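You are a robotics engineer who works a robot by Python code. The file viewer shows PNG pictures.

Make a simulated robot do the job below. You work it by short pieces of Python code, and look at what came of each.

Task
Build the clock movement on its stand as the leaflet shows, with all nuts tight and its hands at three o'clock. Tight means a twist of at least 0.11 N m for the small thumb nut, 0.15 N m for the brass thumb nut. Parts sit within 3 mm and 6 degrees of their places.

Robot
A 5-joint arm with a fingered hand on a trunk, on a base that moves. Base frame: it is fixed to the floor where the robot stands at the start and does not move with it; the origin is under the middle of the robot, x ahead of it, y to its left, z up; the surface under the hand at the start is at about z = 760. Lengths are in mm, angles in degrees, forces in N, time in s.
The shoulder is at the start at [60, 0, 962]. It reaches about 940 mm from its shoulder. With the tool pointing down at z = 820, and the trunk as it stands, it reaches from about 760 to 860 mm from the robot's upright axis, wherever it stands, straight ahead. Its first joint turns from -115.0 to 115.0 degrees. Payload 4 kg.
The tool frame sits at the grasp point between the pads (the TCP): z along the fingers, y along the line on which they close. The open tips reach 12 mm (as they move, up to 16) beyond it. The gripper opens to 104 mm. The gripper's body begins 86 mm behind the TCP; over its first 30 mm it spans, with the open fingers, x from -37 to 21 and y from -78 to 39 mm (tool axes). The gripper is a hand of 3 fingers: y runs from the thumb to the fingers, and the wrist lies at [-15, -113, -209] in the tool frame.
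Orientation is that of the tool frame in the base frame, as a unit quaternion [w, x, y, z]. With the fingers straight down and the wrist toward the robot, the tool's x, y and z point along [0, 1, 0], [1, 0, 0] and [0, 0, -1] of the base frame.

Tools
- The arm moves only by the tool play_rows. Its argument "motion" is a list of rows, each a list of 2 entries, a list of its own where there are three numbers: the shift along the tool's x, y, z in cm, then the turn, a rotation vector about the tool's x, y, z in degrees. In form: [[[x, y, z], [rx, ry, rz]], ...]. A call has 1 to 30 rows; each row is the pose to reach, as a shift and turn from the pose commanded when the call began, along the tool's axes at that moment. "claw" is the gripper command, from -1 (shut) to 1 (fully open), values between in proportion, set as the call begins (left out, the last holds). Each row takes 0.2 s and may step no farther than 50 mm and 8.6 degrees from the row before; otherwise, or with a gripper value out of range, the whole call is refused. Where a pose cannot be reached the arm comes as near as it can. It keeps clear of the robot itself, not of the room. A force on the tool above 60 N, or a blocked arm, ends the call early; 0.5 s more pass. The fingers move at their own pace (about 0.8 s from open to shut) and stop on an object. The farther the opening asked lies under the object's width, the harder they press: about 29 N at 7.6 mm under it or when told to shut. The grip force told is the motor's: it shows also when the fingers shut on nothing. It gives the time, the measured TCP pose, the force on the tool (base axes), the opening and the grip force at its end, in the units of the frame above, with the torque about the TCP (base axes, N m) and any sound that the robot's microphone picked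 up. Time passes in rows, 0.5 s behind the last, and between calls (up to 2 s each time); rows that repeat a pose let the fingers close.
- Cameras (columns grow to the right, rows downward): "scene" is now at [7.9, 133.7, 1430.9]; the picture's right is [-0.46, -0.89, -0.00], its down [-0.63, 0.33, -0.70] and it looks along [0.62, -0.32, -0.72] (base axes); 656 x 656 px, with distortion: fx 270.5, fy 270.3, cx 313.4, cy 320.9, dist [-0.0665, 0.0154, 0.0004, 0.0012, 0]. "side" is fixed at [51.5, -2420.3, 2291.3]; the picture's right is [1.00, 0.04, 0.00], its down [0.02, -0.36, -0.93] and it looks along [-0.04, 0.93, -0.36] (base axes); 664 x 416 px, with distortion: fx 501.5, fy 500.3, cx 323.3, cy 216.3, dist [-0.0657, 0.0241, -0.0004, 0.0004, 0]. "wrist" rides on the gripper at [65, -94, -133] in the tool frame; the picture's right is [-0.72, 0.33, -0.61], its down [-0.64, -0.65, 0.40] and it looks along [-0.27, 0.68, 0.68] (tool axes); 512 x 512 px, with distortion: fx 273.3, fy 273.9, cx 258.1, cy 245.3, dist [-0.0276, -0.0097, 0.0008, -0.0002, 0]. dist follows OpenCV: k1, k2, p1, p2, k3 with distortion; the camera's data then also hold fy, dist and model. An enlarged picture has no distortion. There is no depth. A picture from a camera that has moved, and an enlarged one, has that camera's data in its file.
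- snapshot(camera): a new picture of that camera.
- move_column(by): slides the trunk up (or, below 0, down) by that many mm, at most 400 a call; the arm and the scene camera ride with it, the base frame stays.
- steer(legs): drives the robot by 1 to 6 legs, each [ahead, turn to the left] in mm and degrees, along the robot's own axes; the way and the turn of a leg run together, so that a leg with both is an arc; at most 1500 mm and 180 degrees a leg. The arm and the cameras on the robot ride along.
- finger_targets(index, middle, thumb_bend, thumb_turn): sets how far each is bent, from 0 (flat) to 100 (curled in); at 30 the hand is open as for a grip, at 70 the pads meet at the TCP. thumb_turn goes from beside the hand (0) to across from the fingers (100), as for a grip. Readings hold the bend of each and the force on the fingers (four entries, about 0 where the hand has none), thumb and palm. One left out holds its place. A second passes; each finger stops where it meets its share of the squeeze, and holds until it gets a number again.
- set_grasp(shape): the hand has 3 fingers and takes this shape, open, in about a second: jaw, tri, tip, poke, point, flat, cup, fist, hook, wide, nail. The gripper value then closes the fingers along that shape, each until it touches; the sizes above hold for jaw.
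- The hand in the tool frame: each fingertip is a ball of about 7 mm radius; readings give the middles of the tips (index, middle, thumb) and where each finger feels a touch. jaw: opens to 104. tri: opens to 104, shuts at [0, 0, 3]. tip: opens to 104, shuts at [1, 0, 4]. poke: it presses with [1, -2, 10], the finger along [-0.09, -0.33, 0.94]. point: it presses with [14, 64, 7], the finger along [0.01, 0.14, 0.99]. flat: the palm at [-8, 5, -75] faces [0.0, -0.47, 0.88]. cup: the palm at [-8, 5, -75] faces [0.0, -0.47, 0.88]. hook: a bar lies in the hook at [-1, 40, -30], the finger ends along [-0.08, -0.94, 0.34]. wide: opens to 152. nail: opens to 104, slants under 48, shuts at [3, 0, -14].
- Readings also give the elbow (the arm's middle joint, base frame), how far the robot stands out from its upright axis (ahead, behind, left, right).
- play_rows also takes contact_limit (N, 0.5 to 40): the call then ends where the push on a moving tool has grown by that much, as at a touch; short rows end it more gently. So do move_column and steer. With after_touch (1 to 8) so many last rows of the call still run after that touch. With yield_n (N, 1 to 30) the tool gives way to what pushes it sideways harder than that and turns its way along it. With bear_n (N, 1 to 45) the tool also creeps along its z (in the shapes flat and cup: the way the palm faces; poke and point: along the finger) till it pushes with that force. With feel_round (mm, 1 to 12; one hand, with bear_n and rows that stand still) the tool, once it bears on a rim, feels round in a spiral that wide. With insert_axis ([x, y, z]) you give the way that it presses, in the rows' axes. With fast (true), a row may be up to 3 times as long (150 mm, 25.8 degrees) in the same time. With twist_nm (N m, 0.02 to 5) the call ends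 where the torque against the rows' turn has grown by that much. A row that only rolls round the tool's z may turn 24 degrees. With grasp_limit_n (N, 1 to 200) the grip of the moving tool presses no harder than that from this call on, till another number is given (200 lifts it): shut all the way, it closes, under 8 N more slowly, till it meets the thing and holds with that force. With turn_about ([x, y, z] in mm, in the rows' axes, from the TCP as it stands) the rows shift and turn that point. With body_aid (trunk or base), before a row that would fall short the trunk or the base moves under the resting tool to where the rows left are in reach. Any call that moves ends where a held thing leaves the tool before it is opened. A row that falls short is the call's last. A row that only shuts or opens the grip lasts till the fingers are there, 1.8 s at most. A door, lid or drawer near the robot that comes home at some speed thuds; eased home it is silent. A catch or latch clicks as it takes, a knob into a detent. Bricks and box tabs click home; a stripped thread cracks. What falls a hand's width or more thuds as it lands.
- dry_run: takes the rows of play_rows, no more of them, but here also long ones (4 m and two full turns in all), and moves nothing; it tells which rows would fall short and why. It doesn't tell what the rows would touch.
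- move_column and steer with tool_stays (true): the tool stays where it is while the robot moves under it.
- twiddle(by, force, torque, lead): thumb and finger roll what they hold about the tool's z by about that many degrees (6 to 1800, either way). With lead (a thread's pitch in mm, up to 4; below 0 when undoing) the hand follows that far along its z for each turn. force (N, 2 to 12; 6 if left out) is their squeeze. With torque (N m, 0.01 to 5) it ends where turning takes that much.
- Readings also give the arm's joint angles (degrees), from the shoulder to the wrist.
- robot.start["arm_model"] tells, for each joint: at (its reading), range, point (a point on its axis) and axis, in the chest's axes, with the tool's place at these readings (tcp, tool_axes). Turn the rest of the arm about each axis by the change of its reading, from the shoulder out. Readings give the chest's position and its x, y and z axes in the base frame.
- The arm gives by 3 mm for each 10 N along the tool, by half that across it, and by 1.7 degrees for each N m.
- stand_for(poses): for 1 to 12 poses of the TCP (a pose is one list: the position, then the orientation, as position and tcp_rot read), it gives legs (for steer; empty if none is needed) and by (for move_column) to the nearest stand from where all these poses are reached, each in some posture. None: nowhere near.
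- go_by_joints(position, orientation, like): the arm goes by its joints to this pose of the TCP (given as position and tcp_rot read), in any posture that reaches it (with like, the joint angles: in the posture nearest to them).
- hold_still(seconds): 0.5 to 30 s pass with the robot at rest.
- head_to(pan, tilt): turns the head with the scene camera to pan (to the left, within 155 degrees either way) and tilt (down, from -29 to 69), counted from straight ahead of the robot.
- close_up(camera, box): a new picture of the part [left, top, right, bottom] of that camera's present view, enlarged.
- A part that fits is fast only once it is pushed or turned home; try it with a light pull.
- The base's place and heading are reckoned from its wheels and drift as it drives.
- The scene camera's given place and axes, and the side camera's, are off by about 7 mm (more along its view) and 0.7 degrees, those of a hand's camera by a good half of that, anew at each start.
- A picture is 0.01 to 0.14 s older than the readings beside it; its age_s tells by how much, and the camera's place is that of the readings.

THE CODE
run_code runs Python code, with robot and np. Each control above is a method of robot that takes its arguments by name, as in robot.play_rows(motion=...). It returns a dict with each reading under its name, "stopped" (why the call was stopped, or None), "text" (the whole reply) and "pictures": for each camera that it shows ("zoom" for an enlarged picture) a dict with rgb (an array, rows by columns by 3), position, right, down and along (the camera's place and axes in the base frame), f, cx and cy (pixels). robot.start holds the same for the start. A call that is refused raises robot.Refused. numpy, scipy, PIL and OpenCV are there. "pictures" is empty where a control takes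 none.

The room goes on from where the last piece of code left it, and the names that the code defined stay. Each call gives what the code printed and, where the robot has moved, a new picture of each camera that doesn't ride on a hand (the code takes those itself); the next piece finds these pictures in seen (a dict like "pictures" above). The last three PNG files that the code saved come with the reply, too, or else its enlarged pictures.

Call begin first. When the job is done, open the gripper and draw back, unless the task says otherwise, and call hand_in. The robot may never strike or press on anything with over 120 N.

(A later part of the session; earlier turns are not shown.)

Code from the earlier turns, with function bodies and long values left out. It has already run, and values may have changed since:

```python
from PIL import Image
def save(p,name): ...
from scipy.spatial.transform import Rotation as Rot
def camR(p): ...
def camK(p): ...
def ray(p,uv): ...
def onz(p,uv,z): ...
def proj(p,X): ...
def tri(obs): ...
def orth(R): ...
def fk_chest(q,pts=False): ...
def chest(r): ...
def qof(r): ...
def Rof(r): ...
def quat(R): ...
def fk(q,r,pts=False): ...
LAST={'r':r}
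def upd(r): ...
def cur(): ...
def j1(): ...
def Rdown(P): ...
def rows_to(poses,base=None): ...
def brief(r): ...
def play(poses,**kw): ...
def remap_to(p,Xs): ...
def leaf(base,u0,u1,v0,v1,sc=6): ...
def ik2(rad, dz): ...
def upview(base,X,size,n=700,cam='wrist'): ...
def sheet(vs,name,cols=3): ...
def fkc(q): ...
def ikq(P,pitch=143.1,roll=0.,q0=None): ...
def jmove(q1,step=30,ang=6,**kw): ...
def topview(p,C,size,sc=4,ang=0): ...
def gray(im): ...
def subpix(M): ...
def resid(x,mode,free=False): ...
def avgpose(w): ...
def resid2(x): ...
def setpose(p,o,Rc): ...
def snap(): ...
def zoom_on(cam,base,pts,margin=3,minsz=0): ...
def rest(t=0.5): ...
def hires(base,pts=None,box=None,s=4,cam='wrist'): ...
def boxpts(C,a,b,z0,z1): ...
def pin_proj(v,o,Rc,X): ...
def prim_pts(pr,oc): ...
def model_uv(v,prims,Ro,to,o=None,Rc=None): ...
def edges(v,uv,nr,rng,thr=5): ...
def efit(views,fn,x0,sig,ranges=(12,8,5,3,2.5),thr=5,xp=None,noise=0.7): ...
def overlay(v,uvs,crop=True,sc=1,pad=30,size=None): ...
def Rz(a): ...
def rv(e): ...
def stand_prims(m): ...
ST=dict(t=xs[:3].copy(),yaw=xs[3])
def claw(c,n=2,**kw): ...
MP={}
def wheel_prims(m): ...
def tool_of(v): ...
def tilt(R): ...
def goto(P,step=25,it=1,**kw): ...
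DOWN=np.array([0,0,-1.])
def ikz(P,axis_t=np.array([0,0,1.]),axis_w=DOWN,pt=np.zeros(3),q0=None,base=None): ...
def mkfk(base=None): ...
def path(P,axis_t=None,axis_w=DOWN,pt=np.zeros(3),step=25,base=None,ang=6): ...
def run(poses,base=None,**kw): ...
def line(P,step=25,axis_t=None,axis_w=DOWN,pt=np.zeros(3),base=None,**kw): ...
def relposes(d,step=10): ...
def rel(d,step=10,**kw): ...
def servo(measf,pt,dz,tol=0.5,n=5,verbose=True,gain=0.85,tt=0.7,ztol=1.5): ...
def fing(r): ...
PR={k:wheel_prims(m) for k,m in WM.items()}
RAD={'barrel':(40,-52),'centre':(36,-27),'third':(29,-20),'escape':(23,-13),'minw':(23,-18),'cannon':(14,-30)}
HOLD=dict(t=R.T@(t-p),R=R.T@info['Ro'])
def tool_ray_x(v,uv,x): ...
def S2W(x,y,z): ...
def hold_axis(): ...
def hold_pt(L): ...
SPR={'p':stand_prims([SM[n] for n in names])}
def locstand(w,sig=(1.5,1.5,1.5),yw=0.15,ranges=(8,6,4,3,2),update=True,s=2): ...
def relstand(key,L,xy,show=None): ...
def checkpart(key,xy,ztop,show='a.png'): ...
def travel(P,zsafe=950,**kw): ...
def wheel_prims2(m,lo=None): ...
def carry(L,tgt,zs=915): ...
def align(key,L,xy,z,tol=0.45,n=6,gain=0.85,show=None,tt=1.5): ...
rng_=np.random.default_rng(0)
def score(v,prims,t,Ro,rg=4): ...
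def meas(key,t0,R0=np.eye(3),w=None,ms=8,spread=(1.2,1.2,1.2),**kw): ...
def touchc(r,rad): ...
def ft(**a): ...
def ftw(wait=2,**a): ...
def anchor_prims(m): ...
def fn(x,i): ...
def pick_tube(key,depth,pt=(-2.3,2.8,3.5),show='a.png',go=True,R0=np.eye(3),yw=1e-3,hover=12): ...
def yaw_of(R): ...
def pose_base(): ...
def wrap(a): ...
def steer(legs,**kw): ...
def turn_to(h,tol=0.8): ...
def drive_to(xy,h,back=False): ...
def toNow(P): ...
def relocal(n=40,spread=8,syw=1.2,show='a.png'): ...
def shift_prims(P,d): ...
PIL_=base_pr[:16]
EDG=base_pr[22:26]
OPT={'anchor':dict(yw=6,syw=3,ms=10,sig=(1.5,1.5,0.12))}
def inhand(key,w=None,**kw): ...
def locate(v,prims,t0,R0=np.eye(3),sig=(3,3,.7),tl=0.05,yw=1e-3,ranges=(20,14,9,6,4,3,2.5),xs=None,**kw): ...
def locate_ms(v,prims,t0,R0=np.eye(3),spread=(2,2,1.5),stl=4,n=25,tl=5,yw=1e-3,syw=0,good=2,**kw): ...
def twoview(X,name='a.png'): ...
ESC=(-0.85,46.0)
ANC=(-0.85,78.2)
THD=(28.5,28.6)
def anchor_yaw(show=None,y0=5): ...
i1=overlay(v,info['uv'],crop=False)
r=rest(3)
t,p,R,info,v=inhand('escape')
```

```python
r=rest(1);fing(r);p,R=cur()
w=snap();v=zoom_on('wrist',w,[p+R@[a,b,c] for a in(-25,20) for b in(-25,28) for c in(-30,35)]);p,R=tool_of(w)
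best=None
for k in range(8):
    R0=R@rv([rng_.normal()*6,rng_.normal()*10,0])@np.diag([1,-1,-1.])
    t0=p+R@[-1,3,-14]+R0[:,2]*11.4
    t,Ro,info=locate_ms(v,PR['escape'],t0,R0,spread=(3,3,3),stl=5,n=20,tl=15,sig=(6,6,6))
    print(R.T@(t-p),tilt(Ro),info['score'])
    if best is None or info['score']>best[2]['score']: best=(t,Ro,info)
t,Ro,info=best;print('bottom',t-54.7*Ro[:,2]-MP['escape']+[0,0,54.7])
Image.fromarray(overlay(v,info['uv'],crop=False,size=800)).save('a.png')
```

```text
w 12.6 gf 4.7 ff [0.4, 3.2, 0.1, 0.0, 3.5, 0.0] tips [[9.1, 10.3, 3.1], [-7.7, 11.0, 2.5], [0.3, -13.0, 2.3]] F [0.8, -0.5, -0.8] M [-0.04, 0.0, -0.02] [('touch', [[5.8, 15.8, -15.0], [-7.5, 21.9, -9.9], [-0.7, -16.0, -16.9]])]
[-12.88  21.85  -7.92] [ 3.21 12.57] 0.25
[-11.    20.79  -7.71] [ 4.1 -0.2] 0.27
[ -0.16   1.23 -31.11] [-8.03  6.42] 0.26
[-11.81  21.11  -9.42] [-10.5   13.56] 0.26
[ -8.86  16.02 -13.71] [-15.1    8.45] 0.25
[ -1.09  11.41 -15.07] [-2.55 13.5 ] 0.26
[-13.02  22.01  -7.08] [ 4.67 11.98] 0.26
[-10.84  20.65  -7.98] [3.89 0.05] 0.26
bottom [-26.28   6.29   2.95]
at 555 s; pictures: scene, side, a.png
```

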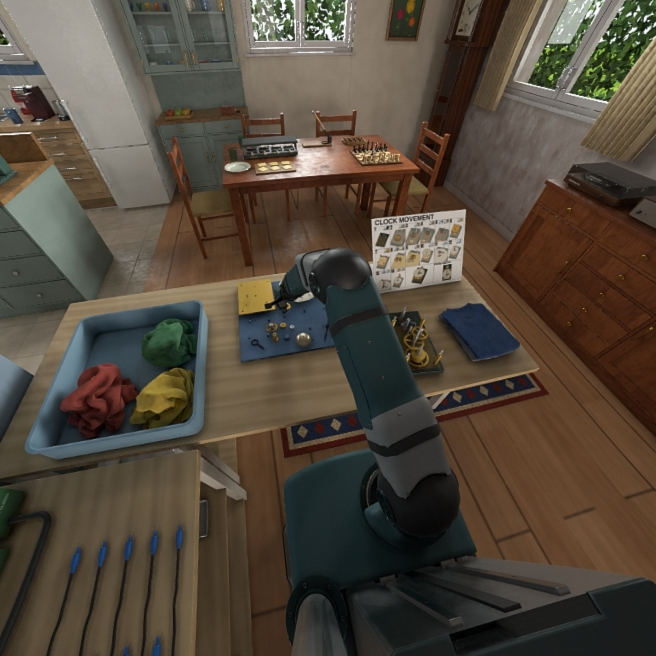

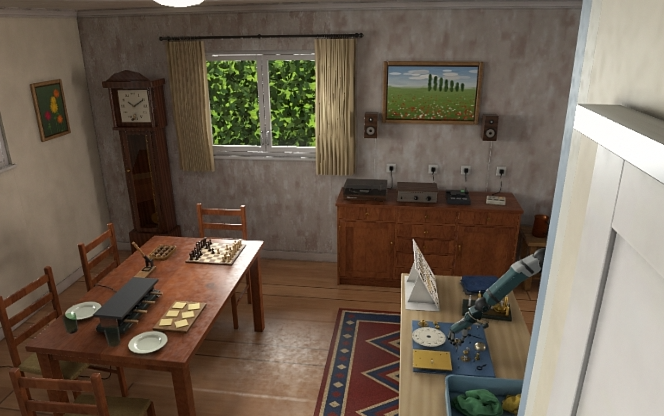

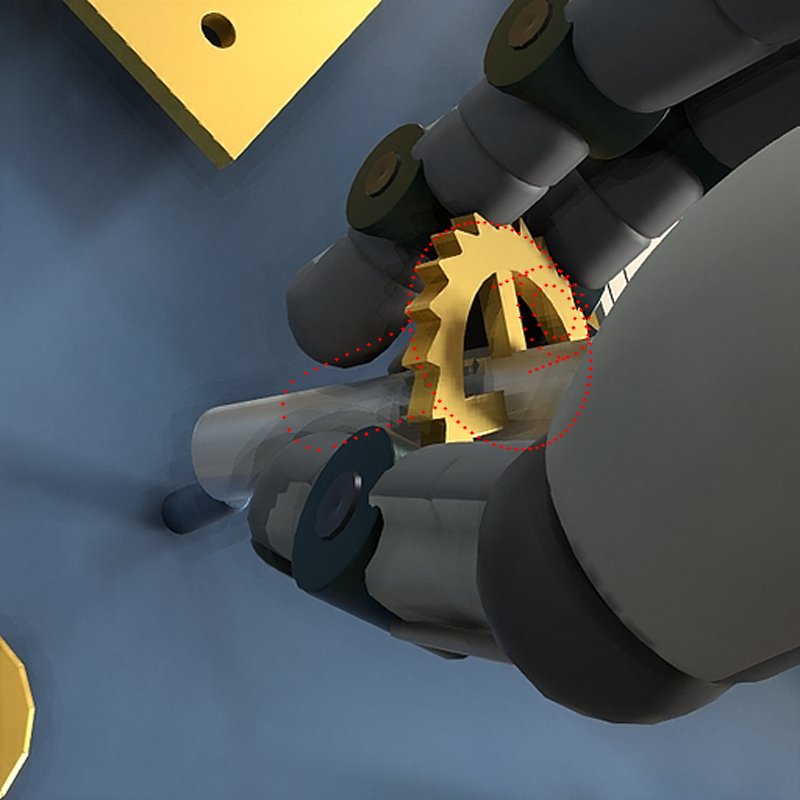

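```python
def Rfrom_axis(up):
    up=np.array(up,float)/np.linalg.norm(up);return Rot.align_vectors([up],[[0,0,1.]])[0].as_matrix()
best=None
prE=[('circ',0,0,-9.92,14.9,60),('cyl',0,0,5.77,-53,-28,14),('near',0,0,-54.5,5.7,12),('cyl',0,0,5.77,-9,-1.5,4)]
for k in range(10):
    n_=np.array([0.3,-0.1,0.94])+rng_.normal(size=3)*[.08,.08,0];R0=Rfrom_axis(-R@n_)
    t0=p+R@[-5,3,-14]+R0[:,2]*11.4
    t,Ro,info=locate_ms(v,prE,t0,R0,spread=(2,2,2),stl=3,n=16,tl=10,sig=(3,3,3))
    print(R.T@(t-p),tilt(Ro),info['score'])
    if best is None or info['score']>best[2]['score']: best=(t,Ro,info)
t,Ro,info=best;print('bottom',t-54.7*Ro[:,2]-MP['escape']+[0,0,54.7],R.T@(t-54.7*Ro[:,2]-p))
Image.fromarray(overlay(v,info['uv'],crop=False,size=800)).save('a.png')
```

```text
[-11.56   3.85 -22.26] [-8.63 16.96] 0.52
[ -3.62   2.4  -30.06] [-10.02  10.26] 0.29
[ -0.57  -4.57 -34.49] [-4.15  9.32] 0.27
[-13.22   6.12 -18.99] [-7.14 19.57] 0.24
[ -8.3   -0.26 -25.18] [-4.72 14.65] 0.38
[ -7.34   0.51 -25.02] [-5.1  13.19] 0.31
[-13.27   7.41 -14.65] [-6.84 15.9 ] 0.34
[ -6.69   2.17 -27.06] [-6.13 26.18] 0.21
[ -8.8   -0.95 -30.19] [-8.57 17.  ] 0.34
[ -7.08   5.77 -28.97] [-15.21  13.61] 0.3
bottom [ 2.39 -6.44 20.5 ] [ 5.65 -1.22 29.41]
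at 555 s; pictures: a.png
```

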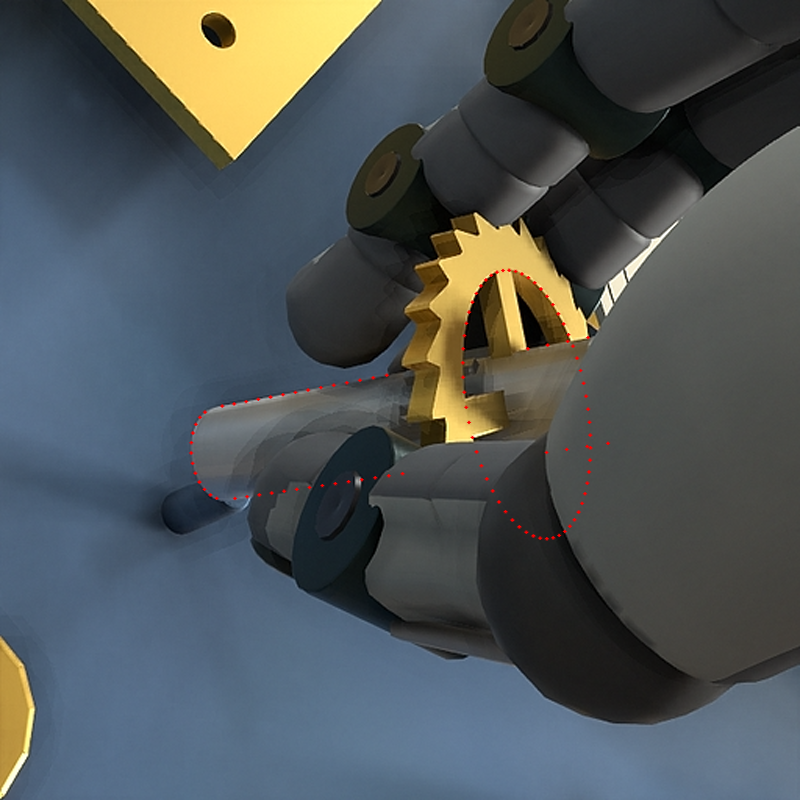

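```python
HOLD.update(t=R.T@(t-p),R=R.T@Ro);PRE_full=PR['escape'];PR['escape']=prE
OPT['escape']=dict(ms=10,spread=(.7,.7,.7),tl=3,sig=(1.5,1.5,1.5))
def meas(key,t0,R0=np.eye(3),w=None,ms=8,spread=(1.2,1.2,1.2),**kw):
    a,z0=RAD[key];w=snap() if w is None else w
    P=[t0+R0@[a*np.cos(b),a*np.sin(b),z0] for b in np.arange(0,6.28,.4)]+[t0+[i,j,2] for i in(-8,8) for j in(-8,8)]
    if key in LEN: P+=[t0+R0@[i,j,-LEN[key]] for i in(-7,7) for j in(-7,7)]
    v=zoom_on('wrist',w,P,margin=6,minsz=86);v['tcp']=w['tcp'];tl=kw.pop('tl',0.05)
    t,Ro,info=locate_ms(v,PR[key],t0,R0,spread=spread,stl=min(tl,4)*0.7,n=ms,tl=tl,**kw);p,R=tool_of(v);info['Ro']=Ro;return t,p,R,info,v
LEN={'escape':55}
t,p,R,info,v=inhand('escape')
r=rest(10);fing(r)
t,p,R,info,v=inhand('escape');Image.fromarray(overlay(v,info['uv'],crop=False)).save('a.png')
```

```text
in hand [-11.6    3.87 -22.25] part tilt [-8.63 16.95] yaw-stand -83.6 tool tilt [-0.17  0.19] 0.55 0.16
  w 11.9 gf 2.7 ff [0.2, 2.6, 0.0, 0.0, 2.8, 0.0] tips [[9.1, 10.3, 3.1], [-8.7, 11.9, 2.4], [0.7, -13.6, 2.7]] F [-0.3, -0.9, 0.0] M [0.02, 0.0, -0.01] [('touch', [None, [-8.2, 22.0, -10.1], [-1.6, -16.8, -15.8]])]
in hand [-12.13   3.83 -22.24] part tilt [-7.85 16.99] yaw-stand -83.6 tool tilt [-0.17  0.19] 0.55 0.14
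at 565 s; pictures: scene, side, a.png
```

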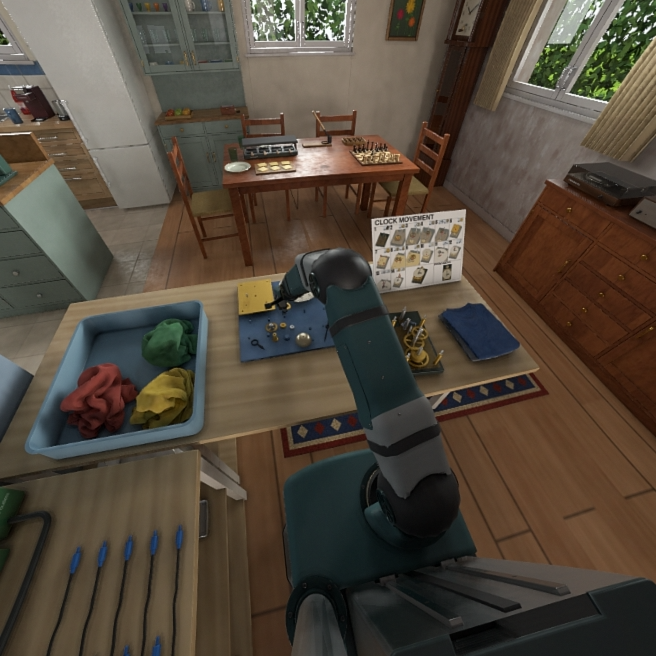

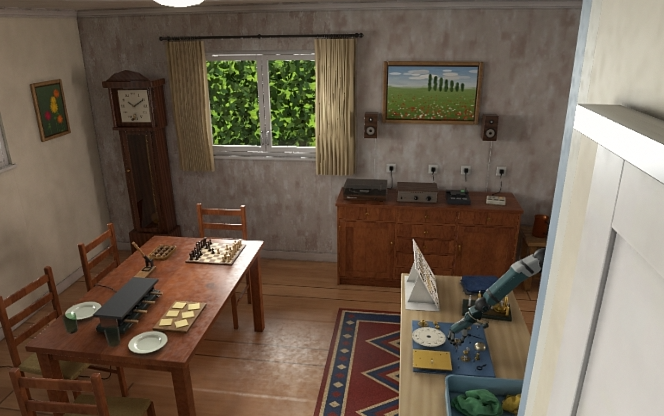

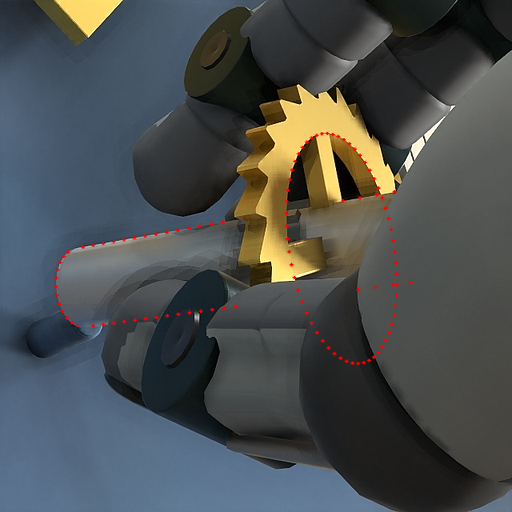

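```python
F=mkfk()
for zb in[56,46,38,32]:
    q=ikz(S2W(*ESC,zb),hold_axis(),DOWN,hold_pt(54.7),q0=np.array([30,25,120,-5,0.]));p,R=F(q)
    print(zb,q,'pin top',R.T@(S2W(0,0,109)-p),'pin 80',R.T@(S2W(0,0,80)-p),'anchor',R.T@(S2W(*ANC,55)-p),'third',R.T@(S2W(*THD,55)-p),'FL',R.T@(S2W(-55,75,73)-p))
    print('   tips in stand',[Rz(ST['yaw']).T@(p+R@np.array(a)-ST['t']) for a in[(9,10,3),(-9,12,3),(0,-13,3),(9,31,4),(-9,31,4),(0,-31,3)]])
```

```text
56 [ 29.09  33.51 119.53 -17.96 -26.11] pin top [-16.38 -42.   -22.87] pin 80 [ -7.31 -44.3    4.58] anchor [ 8.09 31.46 32.23] third [-23.97 -15.97  38.86] FL [53.4  26.18 -2.2 ]
   tips in stand [array([-12.4 ,  55.34,  80.69]), array([ 4.75, 55.77, 86.48]), array([-5.38, 31.68, 81.68]), array([-10.72,  76.28,  81.4 ]), array([ 6.3 , 74.72, 87.03]), array([-6.55, 13.78, 80.26])]
46 [ 29.08  35.   119.32 -19.23 -26.11] pin top [-19.51 -41.21 -32.34] pin 80 [-10.44 -43.51  -4.89] anchor [ 4.96 32.25 22.77] third [-27.1  -15.18  29.4 ] FL [ 50.27  26.97 -11.66]
   tips in stand [array([-12.4 ,  55.34,  70.69]), array([ 4.75, 55.77, 76.48]), array([-5.38, 31.68, 71.68]), array([-10.72,  76.28,  71.4 ]), array([ 6.3 , 74.72, 77.03]), array([-6.55, 13.77, 70.26])]
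38 [ 29.08  36.2  119.11 -20.22 -26.11] pin top [-22.01 -40.58 -39.91] pin 80 [-12.94 -42.87 -12.46] anchor [ 2.46 32.88 15.2 ] third [-29.6  -14.55  21.83] FL [ 47.77  27.61 -19.24]
   tips in stand [array([-12.4 ,  55.34,  62.69]), array([ 4.75, 55.77, 68.48]), array([-5.38, 31.68, 63.68]), array([-10.72,  76.28,  63.4 ]), array([ 6.3 , 74.72, 69.03]), array([-6.55, 13.77, 62.26])]
32 [ 29.08  37.11 118.93 -20.96 -26.11] pin top [-23.89 -40.11 -45.59] pin 80 [-14.82 -42.4  -18.14] anchor [ 0.58 33.36  9.52] third [-31.48 -14.08  16.15] FL [ 45.89  28.09 -24.92]
   tips in stand [array([-12.4 ,  55.34,  56.69]), array([ 4.75, 55.77, 62.48]), array([-5.38, 31.68, 57.68]), array([-10.72,  76.28,  57.4 ]), array([ 6.3 , 74.72, 63.03]), array([-6.55, 13.77, 56.26])]
at 565 s; pictures: none, as the robot has not moved
```

```python
p,R=cur();b=p+R@hold_pt(54.7)
r=rel([0,0,12],step=4)
r=line(b+[0,0,30],axis_t=hold_axis(),pt=hold_pt(54.7),step=2.5);fing(r)
t,p,R,info,v=inhand('escape');i1=overlay(v,info['uv'],crop=False)
if info['inl']>0.4 and r['grip_force']>1.5:
    r=carry(54.7,S2W(*ESC,0),zs=905);fing(r)
    t,p,R,info,v=inhand('escape')
sheet([i1,overlay(v,info['uv'],crop=False)],'a.png',2)
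```

```text
w 12.1 gf 4.9 ff [0.5, 3.4, 0.1, 0.0, 3.9, 0.1] tips [[9.2, 9.7, 2.7], [-9.8, 10.5, 3.3], [1.1, -13.3, 2.2]] F [-0.1, 0.0, -0.5] M [0.03, 0.01, -0.02] [('touch', [[5.4, 16.1, -16.3], [-7.8, 22.3, -11.5], [-0.5, -16.7, -15.7]])]
in hand [-12.21   3.92 -22.3 ] part tilt [-1.3   1.39] yaw-stand -62.1 tool tilt [ 13.48 -12.6 ] 0.59 0.21
  w 10.1 gf 4.8 ff [0.5, 3.9, 0.0, 0.0, 4.4, 0.0] tips [[9.2, 9.7, 2.7], [-8.8, 11.8, 3.2], [0.3, -13.0, 2.7]] F [-0.4, 0.9, -0.9] M [0.0, -0.01, 0.03] [('touch', [[5.1, 15.6, -15.9], [-8.1, 21.8, -11.0], [-0.6, -15.1, -16.7]])]
in hand [-12.77   4.33 -21.95] part tilt [1.06 1.53] yaw-stand -103.7 tool tilt [  1.72 -19.9 ] 0.56 0.25
at 575 s; pictures: scene, side, a.png
```

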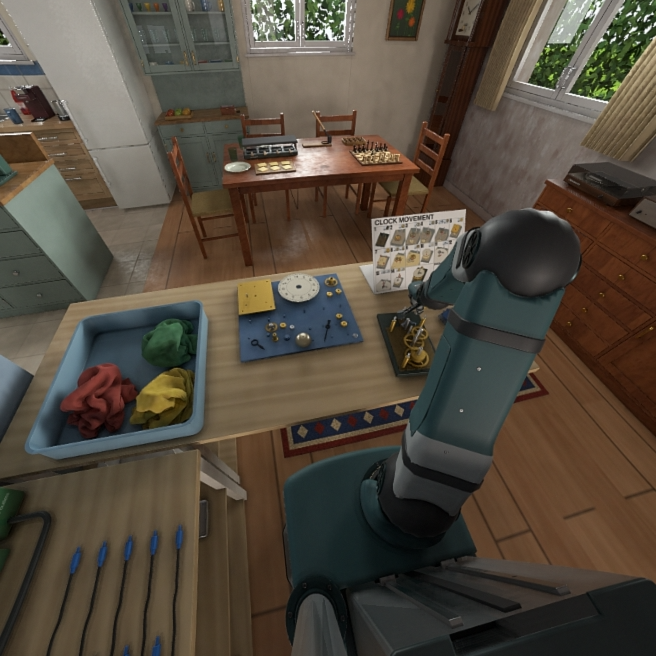

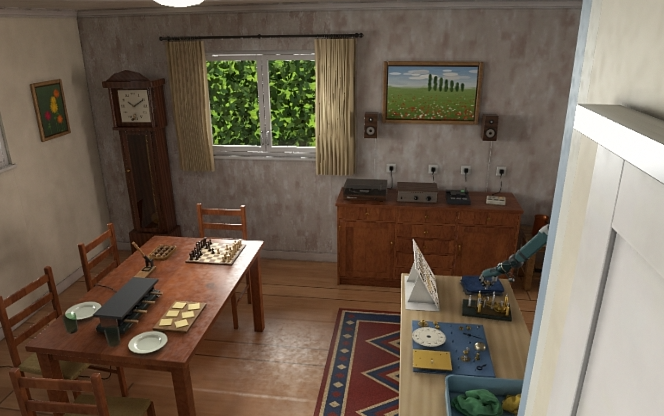

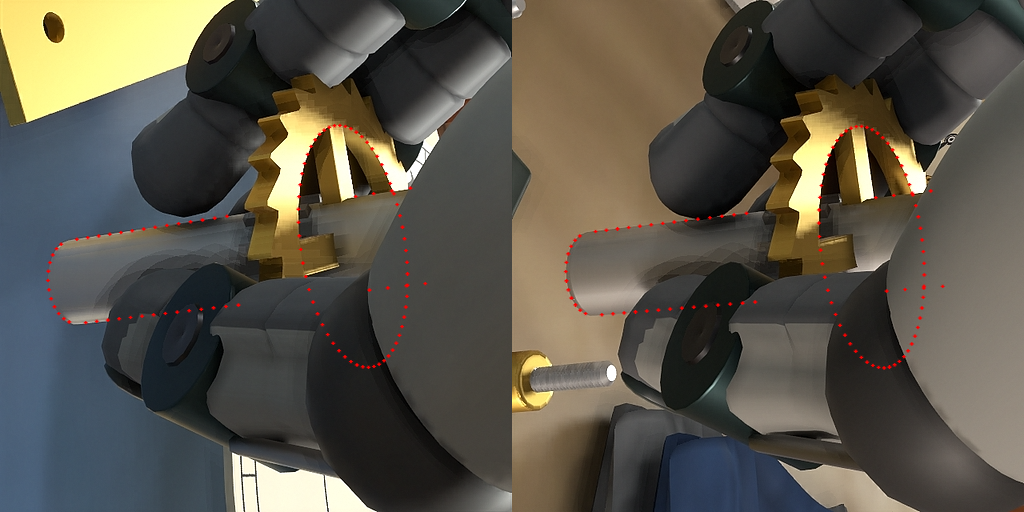

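```python
xy=ESC
e,Rs,Ro=relstand('escape',54.7,xy)
r=rel(Rs@(np.array([0,0,64])-e),step=8,contact_limit=3)
e,Rs,Ro=align('escape',54.7,xy,57,tol=0.6,n=4,show='b.png',tt=2.5)
twoview(S2W(*xy,55));fing(LAST['r'])
```

```text
in hand [-12.8    4.38 -21.9 ] part tilt [1.04 1.55] yaw-stand -103.7 tool tilt [  1.72 -19.9 ] 0.55 0.22
  bottom rel. target [ -2.43   2.54 120.22] stand off [ 0.81  1.67 -0.59] 0.58 0.29
in hand [-12.8    4.31 -21.94] part tilt [0.99 1.35] yaw-stand -103.7 tool tilt [  1.6  -20.11] 0.52 0.23
  bottom rel. target [ 1.59 -0.51 64.77] stand off [-0.37  0.52 -1.95] 0.51 0.29
in hand [-12.78   4.28 -21.97] part tilt [1.05 1.42] yaw-stand -103.7 tool tilt [  1.69 -20.05] 0.49 0.2
  bottom rel. target [-0.36 -0.04 56.34] stand off [ 0.55  0.09 -0.78] 0.5 0.31
right axes [ 0.81  0.59 -0.  ] [ 0.65  0.76 -0.  ]
  w 10.1 gf 5.2 ff [0.5, 3.8, 0.0, 0.1, 4.3, 0.0] tips [[9.2, 9.7, 2.7], [-8.8, 11.8, 3.2], [0.3, -13.0, 2.7]] F [-0.1, -0.7, -1.1] M [0.01, 0.02, -0.01] [('touch', [[5.5, 15.5, -15.7], [-8.2, 21.9, -11.3], [-0.3, -15.0, -16.1]])]
at 579 s; pictures: scene, side, b.png, a.png
```

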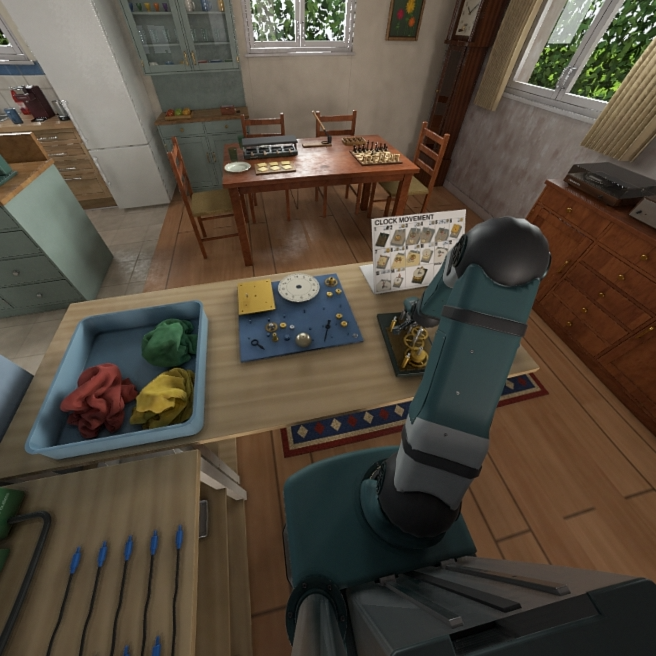

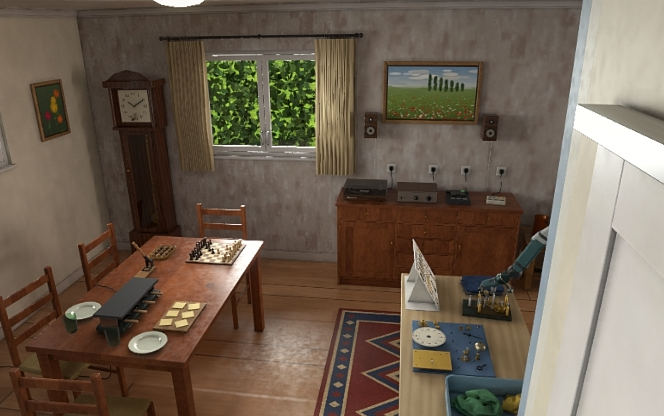

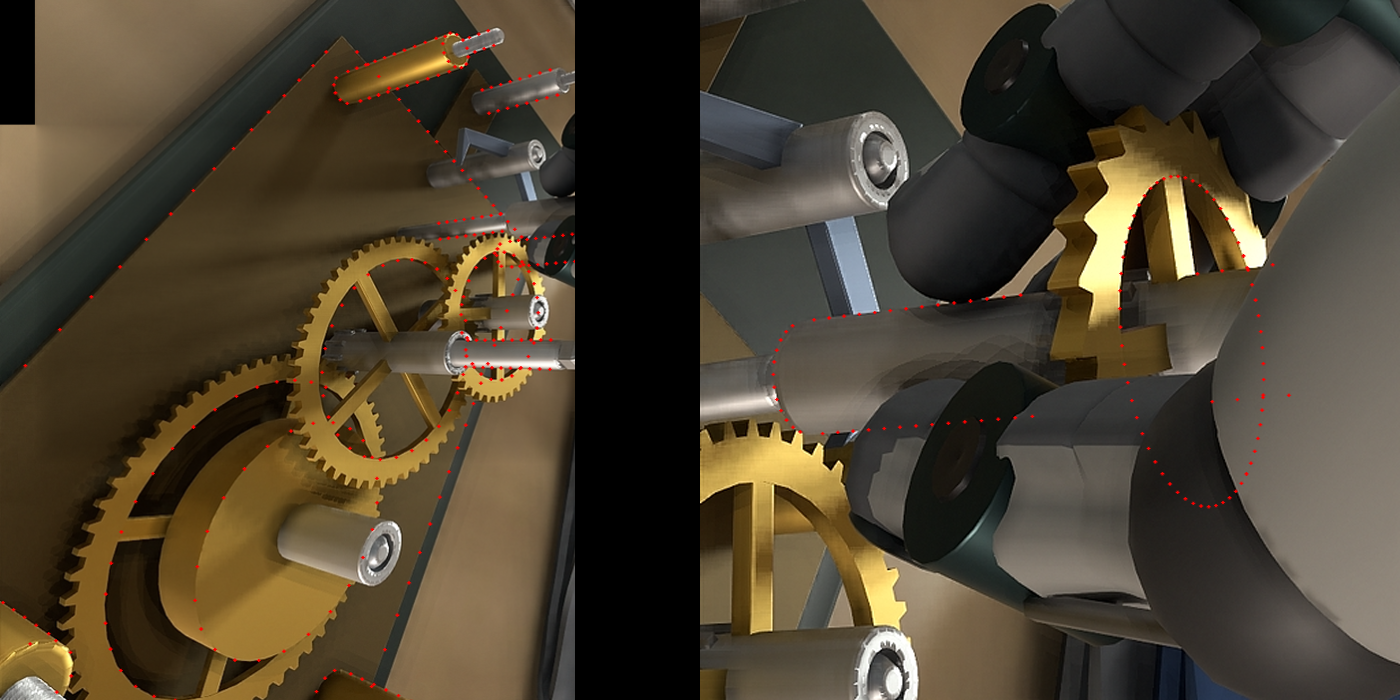

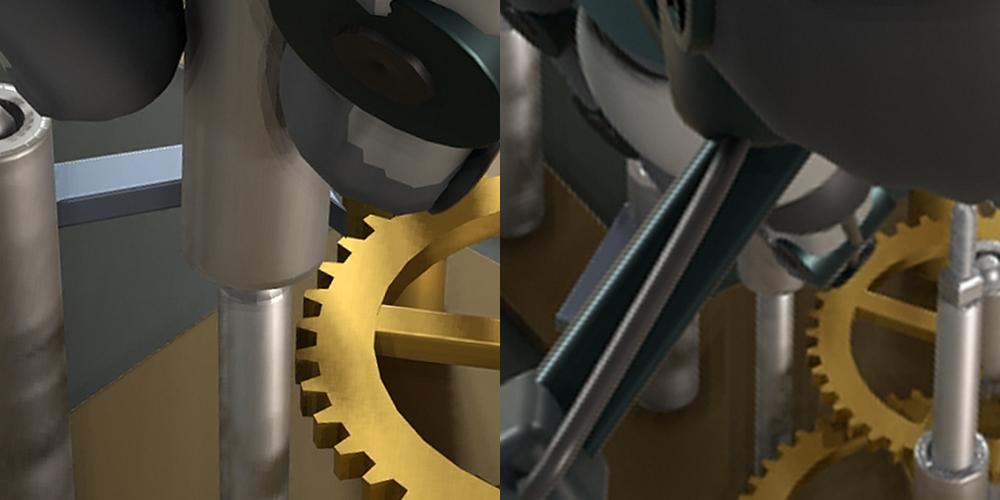

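```python
r=rel([0,0,-9],step=1,contact_limit=2);brief(r);fing(r)
e,Rs,Ro=relstand('escape',54.7,xy)
if not r['stopped']: r=rel([0,0,-(e[2]-37)],step=1.5,contact_limit=2);brief(r);fing(r)
e,Rs,Ro=relstand('escape',54.7,xy,'b.png')
```

```text
t 580.7 pos [903.9, 28.2, 861.7] F [0.5, 0.1, 0.4] M [0.02, 0.03, 0.02] w 10.1 gf 5.0 q [ 29.2  34.9 119.8 -20.3 -28.6] stop None
  w 10.1 gf 5.0 ff [0.5, 3.9, 0.0, 0.0, 4.4, 0.0] tips [[9.2, 9.7, 2.7], [-8.8, 11.8, 3.2], [0.3, -13.0, 2.7]] F [0.5, 0.1, 0.4] M [0.02, 0.03, 0.02] [('touch', [[4.9, 16.3, -16.4], [-7.9, 21.6, -11.3], [-0.9, -15.3, -15.4]])]
in hand [-12.74   4.42 -22.02] part tilt [0.9  1.03] yaw-stand -103.6 tool tilt [  1.68 -20.05] 0.51 0.22
  bottom rel. target [ 0.21  0.55 48.22] stand off [-0.39  0.95 -1.28] 0.47 0.27
t 582.8 pos [906.2, 26.4, 850.2] F [-0.8, 0.3, -0.4] M [0.0, 0.04, 0.0] w 10.0 gf 4.9 q [ 29.2  36.5 119.8 -21.9 -28.6] stop None
  w 10.0 gf 4.9 ff [0.4, 4.2, 0.0, 0.0, 4.0, 0.0] tips [[9.2, 9.7, 2.7], [-8.8, 11.8, 3.2], [0.3, -13.0, 2.7]] F [-0.8, 0.3, -0.4] M [0.0, 0.04, 0.0] [('touch', [[4.0, 16.2, -17.1], [-7.7, 23.0, -12.0], [-1.2, -15.3, -15.9]])]
in hand [-12.68   4.41 -22.5 ] part tilt [ 2.17 -0.22] yaw-stand -103.6 tool tilt [  1.74 -20.05] 0.5 0.18
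  bottom rel. target [ 0.35  0.84 36.85] stand off [ 0.15  0.48 -1.33] 0.42 0.34
at 583 s; pictures: scene, side, b.png
```

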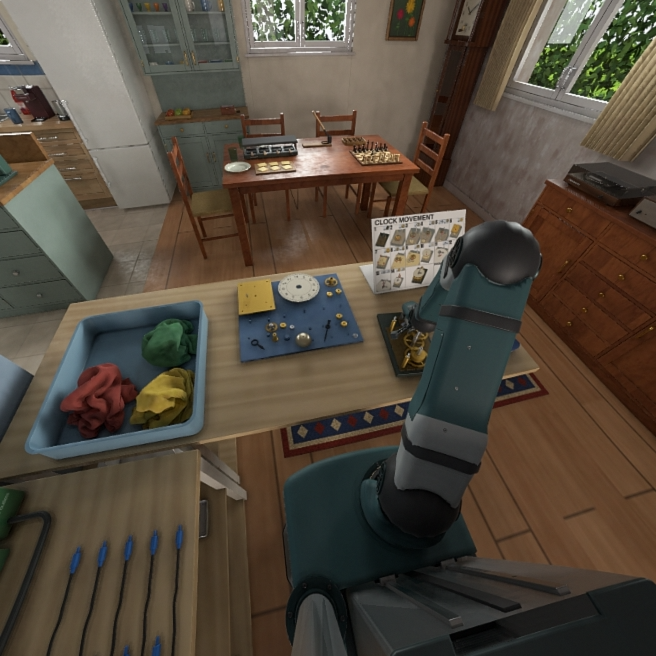

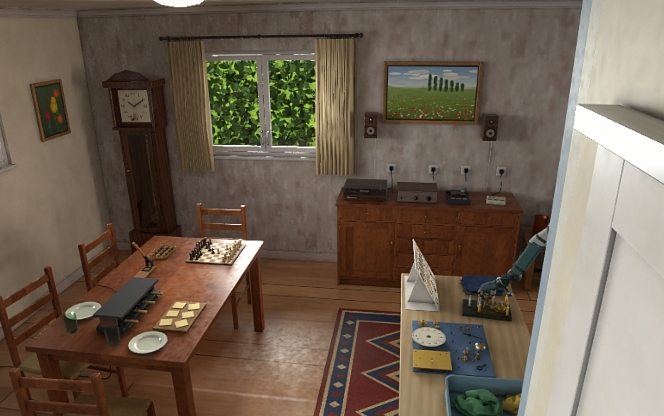

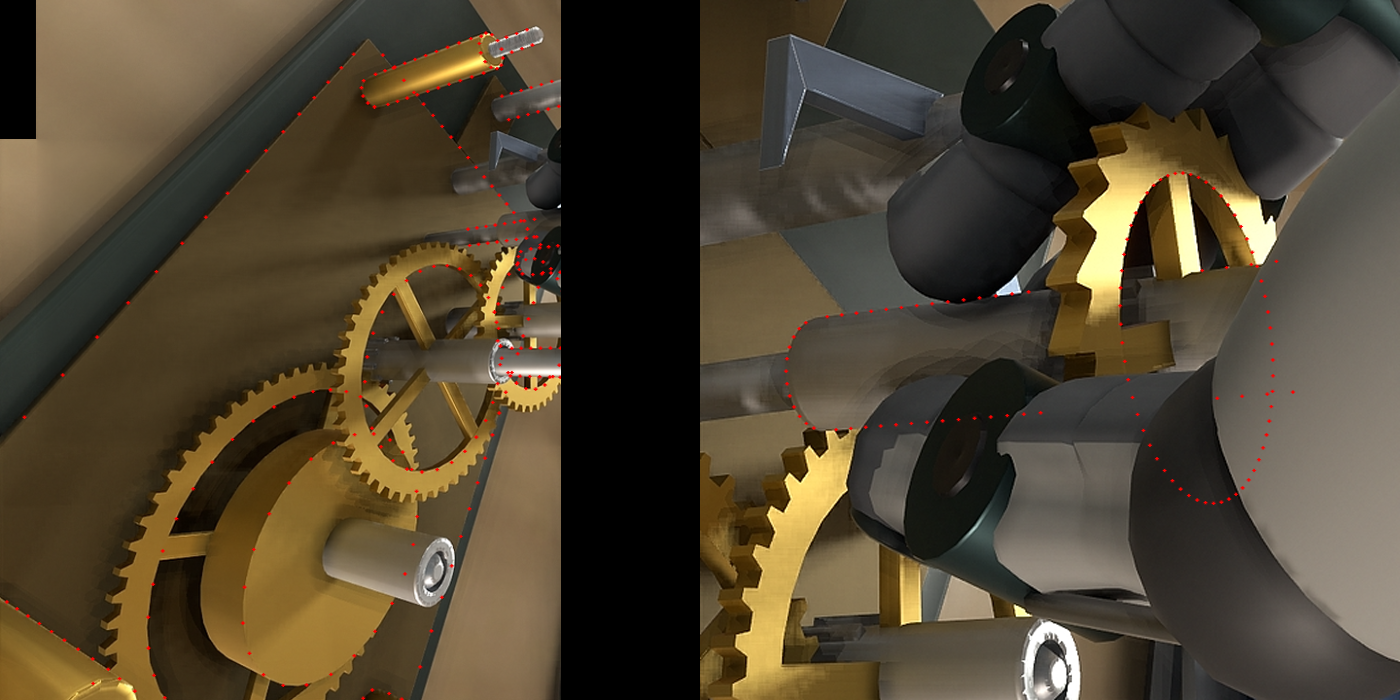

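```python
ims=[]
for c in[-0.62,-0.45,-0.28,-0.12]:
    r=claw(c,3);fing(r);ims.append(robot.close_up(camera='wrist',box=[150,190,350,390])['pictures']['zoom']['rgb'])
    if np.linalg.norm(r['ft_force'])>5: break
sheet(ims,'a.png',2)
```

```text
w 18.3 gf 0.1 ff [0.0, 0.2, 0.0, 0.0, 0.2, 0.0] tips [[7.8, 13.9, 2.9], [-9.9, 17.4, 3.4], [-0.8, -17.0, 2.8]] F [1.4, -0.6, -0.6] M [0.01, 0.0, -0.01] []
  w 29.3 gf 0.1 ff [0.1, 0.2, 0.1, 0.0, 0.1, 0.0] tips [[8.5, 21.1, 3.2], [-9.5, 23.4, 3.7], [0.2, -21.9, 3.1]] F [-1.0, -0.1, -1.0] M [0.03, 0.01, 0.01] []
  w 36.8 gf 0.0 ff [0.0, 0.3, 0.0, 0.1, 0.0, 0.0] tips [[8.6, 25.4, 3.8], [-8.7, 27.5, 4.1], [-0.3, -27.0, 3.1]] F [-0.7, 0.6, -0.3] M [-0.01, -0.06, 0.01] []
  w 44.7 gf 0.1 ff [0.9, 0.1, 0.1, 0.0, 0.1, 0.0] tips [[8.4, 30.4, 3.7], [-8.7, 29.5, 4.3], [0.0, -30.5, 2.9]] F [1.3, -0.6, 0.4] M [-0.01, 0.02, 0.01] [('touch', [[6.9, 32.0, 11.7], None, None])]
at 587 s; pictures: scene, side, a.png
```

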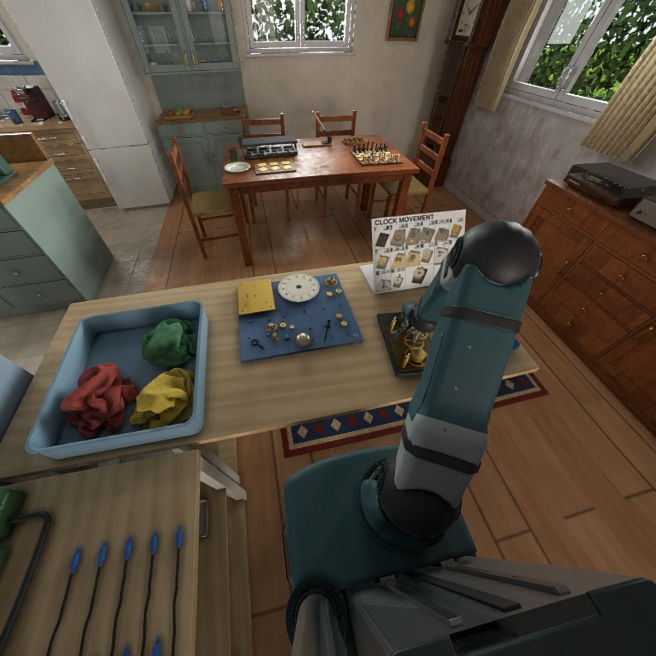

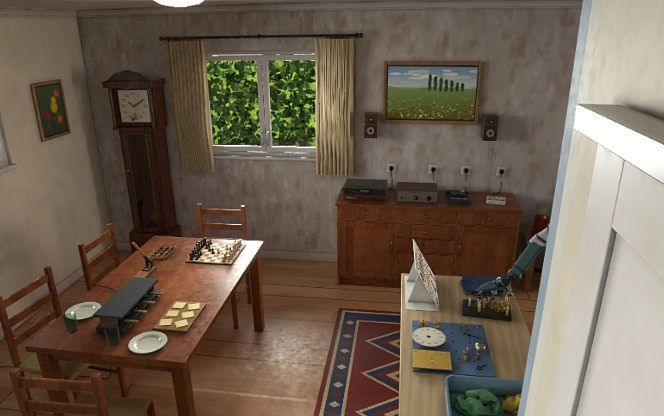

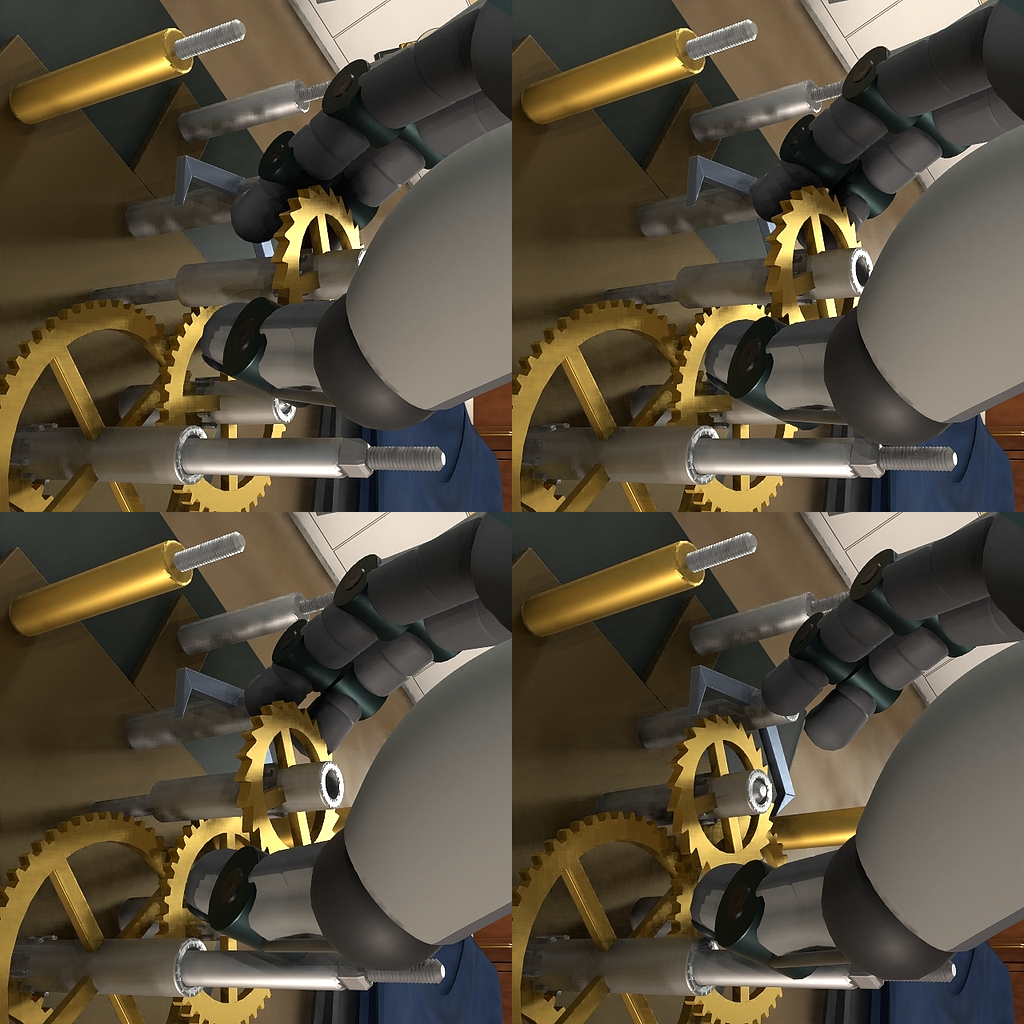

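```python
r=rel([0,-3,25],step=4,contact_limit=4);r=rel([0,-3,55],step=10,contact_limit=5)
r=line([925,60,950],step=10)
PR['escape']=PRE_full;OPT.pop('escape')
checkpart('escape',ESC,54.7,'b.png');a,tip,Rs=anchor_yaw(y0=0)
w=snap();v=hires(w,[S2W(a,b,z) for a in(-60,60) for b in(-90,110) for z in(0,55)],s=3);Image.fromarray(topview(v,S2W(0,20,44),220,4,ST['yaw']-90)[0]).save('a.png')
```

```text
escape top rel. [-0.12 -0.2  -0.04] tilt [0.15 0.1 ] 0.84 stand [-0.79 -0.43 -1.03] 0.8
anchor yaw -2.8 [-2.49 75.79 58.89] 0.7 0.81 index tip [ 37.14  56.94 161.9 ]
at 593 s; pictures: scene, side, b.png, a.png
```

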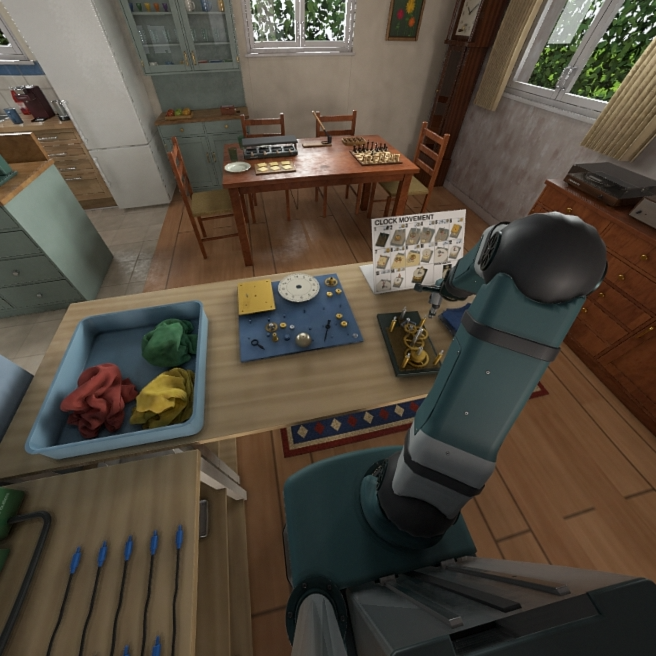

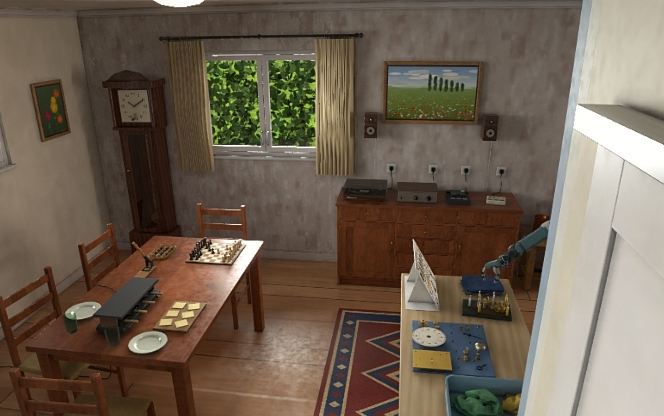

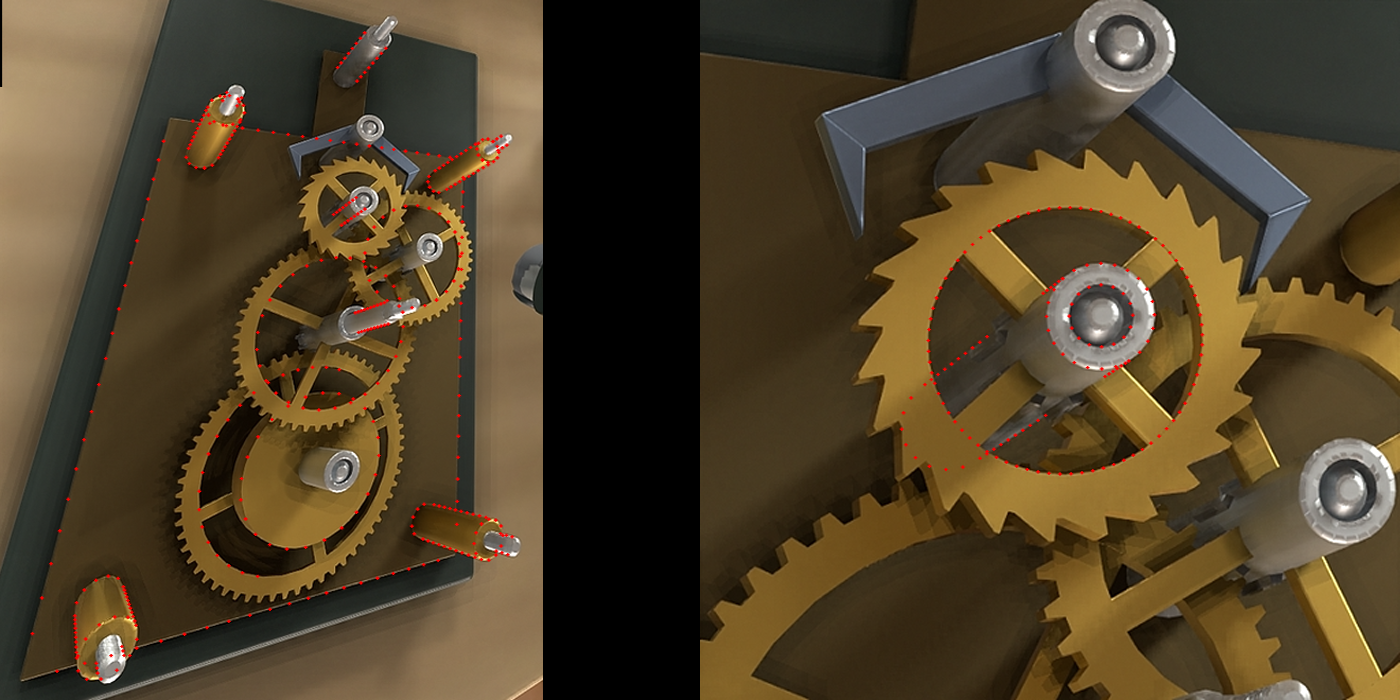

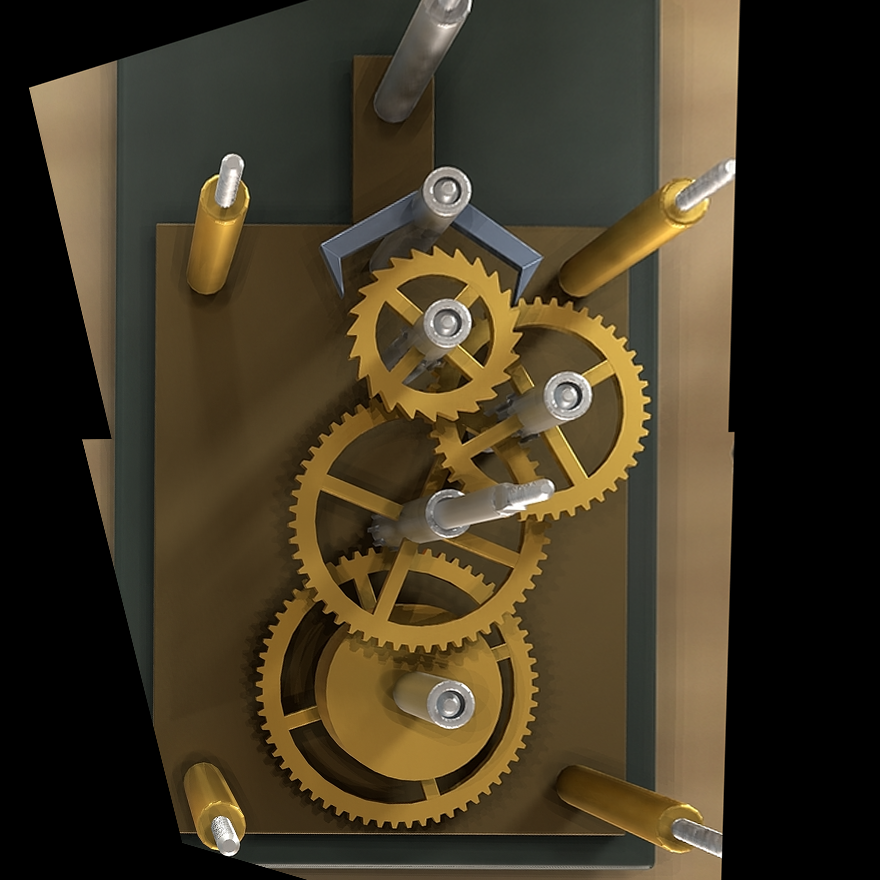

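```python
SPR['p']=PIL_+EDG+[('cyl',0.1,126.4,6,4,45,8),('cyl',0,0,3.47,57,86,10),('circ',0,-46,54.7-31,23.9,24),('near',0,-46,54.7-47.9,33.7,20,90),('circ',0,0,31.3,27.7,30),('circ',*THD,37.8,21.84,24),('circ',*ESC,44.8,14.9,24)]
def anchor_top(name=None):
    w=snap();ts,Rs,i2,v2=locstand(w);v=zoom_on('wrist',w,[ts+Rs@[a,b,45] for a in(-34,34) for b in(52,90)])
    pr=[p_ for p_ in PR['anchor'] if p_[0]=='line']
    t,Ro,info=locate_ms(v,pr,ts+Rs@[ANC[0],ANC[1],54.7],Rs,spread=(1,1,0),stl=0,syw=3,n=16,tl=.01,yw=8,sig=(2,2,.02))
    a=wrap(yaw_of(Ro)-yaw_of(Rs));p,R=tool_of(w);tip=Rs.T@(p+R@np.array(LAST['r']['fingertips'][0])-ts);print('yaw %.1f'%a,Rs.T@(t-ts),info['inl'],'tip',tip)
    if name: Image.fromarray(overlay(v,info['uv'],crop=False,size=600)).save(name)
    return a,tip,Rs
a,tip,Rs=anchor_top()
r=upd(robot.set_grasp(shape='poke'));r=rest(1.5);pt=np.array(r['fingertips'][0])
r=line(S2W(-25,93,125),pt=pt);r=line(S2W(-25,93,66),pt=pt,step=10,contact_limit=3);a,tip,Rs=anchor_top()
p,R=cur();print('pin in tool',R.T@(S2W(0,0,109)-p),'FL',R.T@(S2W(-55,75,73)-p),'bell',R.T@(S2W(0,126,66)-p))
r=rel(Rs@(np.array([-25,88,44])-tip),step=4,contact_limit=3);a,tip,Rs=anchor_top('a.png');fing(r)
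```

```text
yaw -3.0 [-1.08 77.48 54.7 ] 0.78 tip [ 37.2   56.93 162.04]
yaw -1.6 [-1.91 77.76 54.7 ] 0.35 tip [-27.39  94.84  68.69]
pin in tool [-58.14 -77.2  -40.25] FL [ 21.3  -28.84  -4.25] bell [-10.1   39.28   2.75]
yaw 0.1 [-2.21 78.58 54.7 ] 0.22 tip [-25.05  87.39  42.88]
  w 0.0 gf 0.0 ff [0.0, 0.0, 0.1, 0.1, 0.0, 0.0] tips [[2.0, 0.3, 2.9], [-8.8, -3.9, -46.6], [6.2, -2.5, -41.0]] F [0.3, 0.2, 0.7] M [0.02, 0.0, -0.01] []
at 602 s; pictures: scene, side, a.png
```

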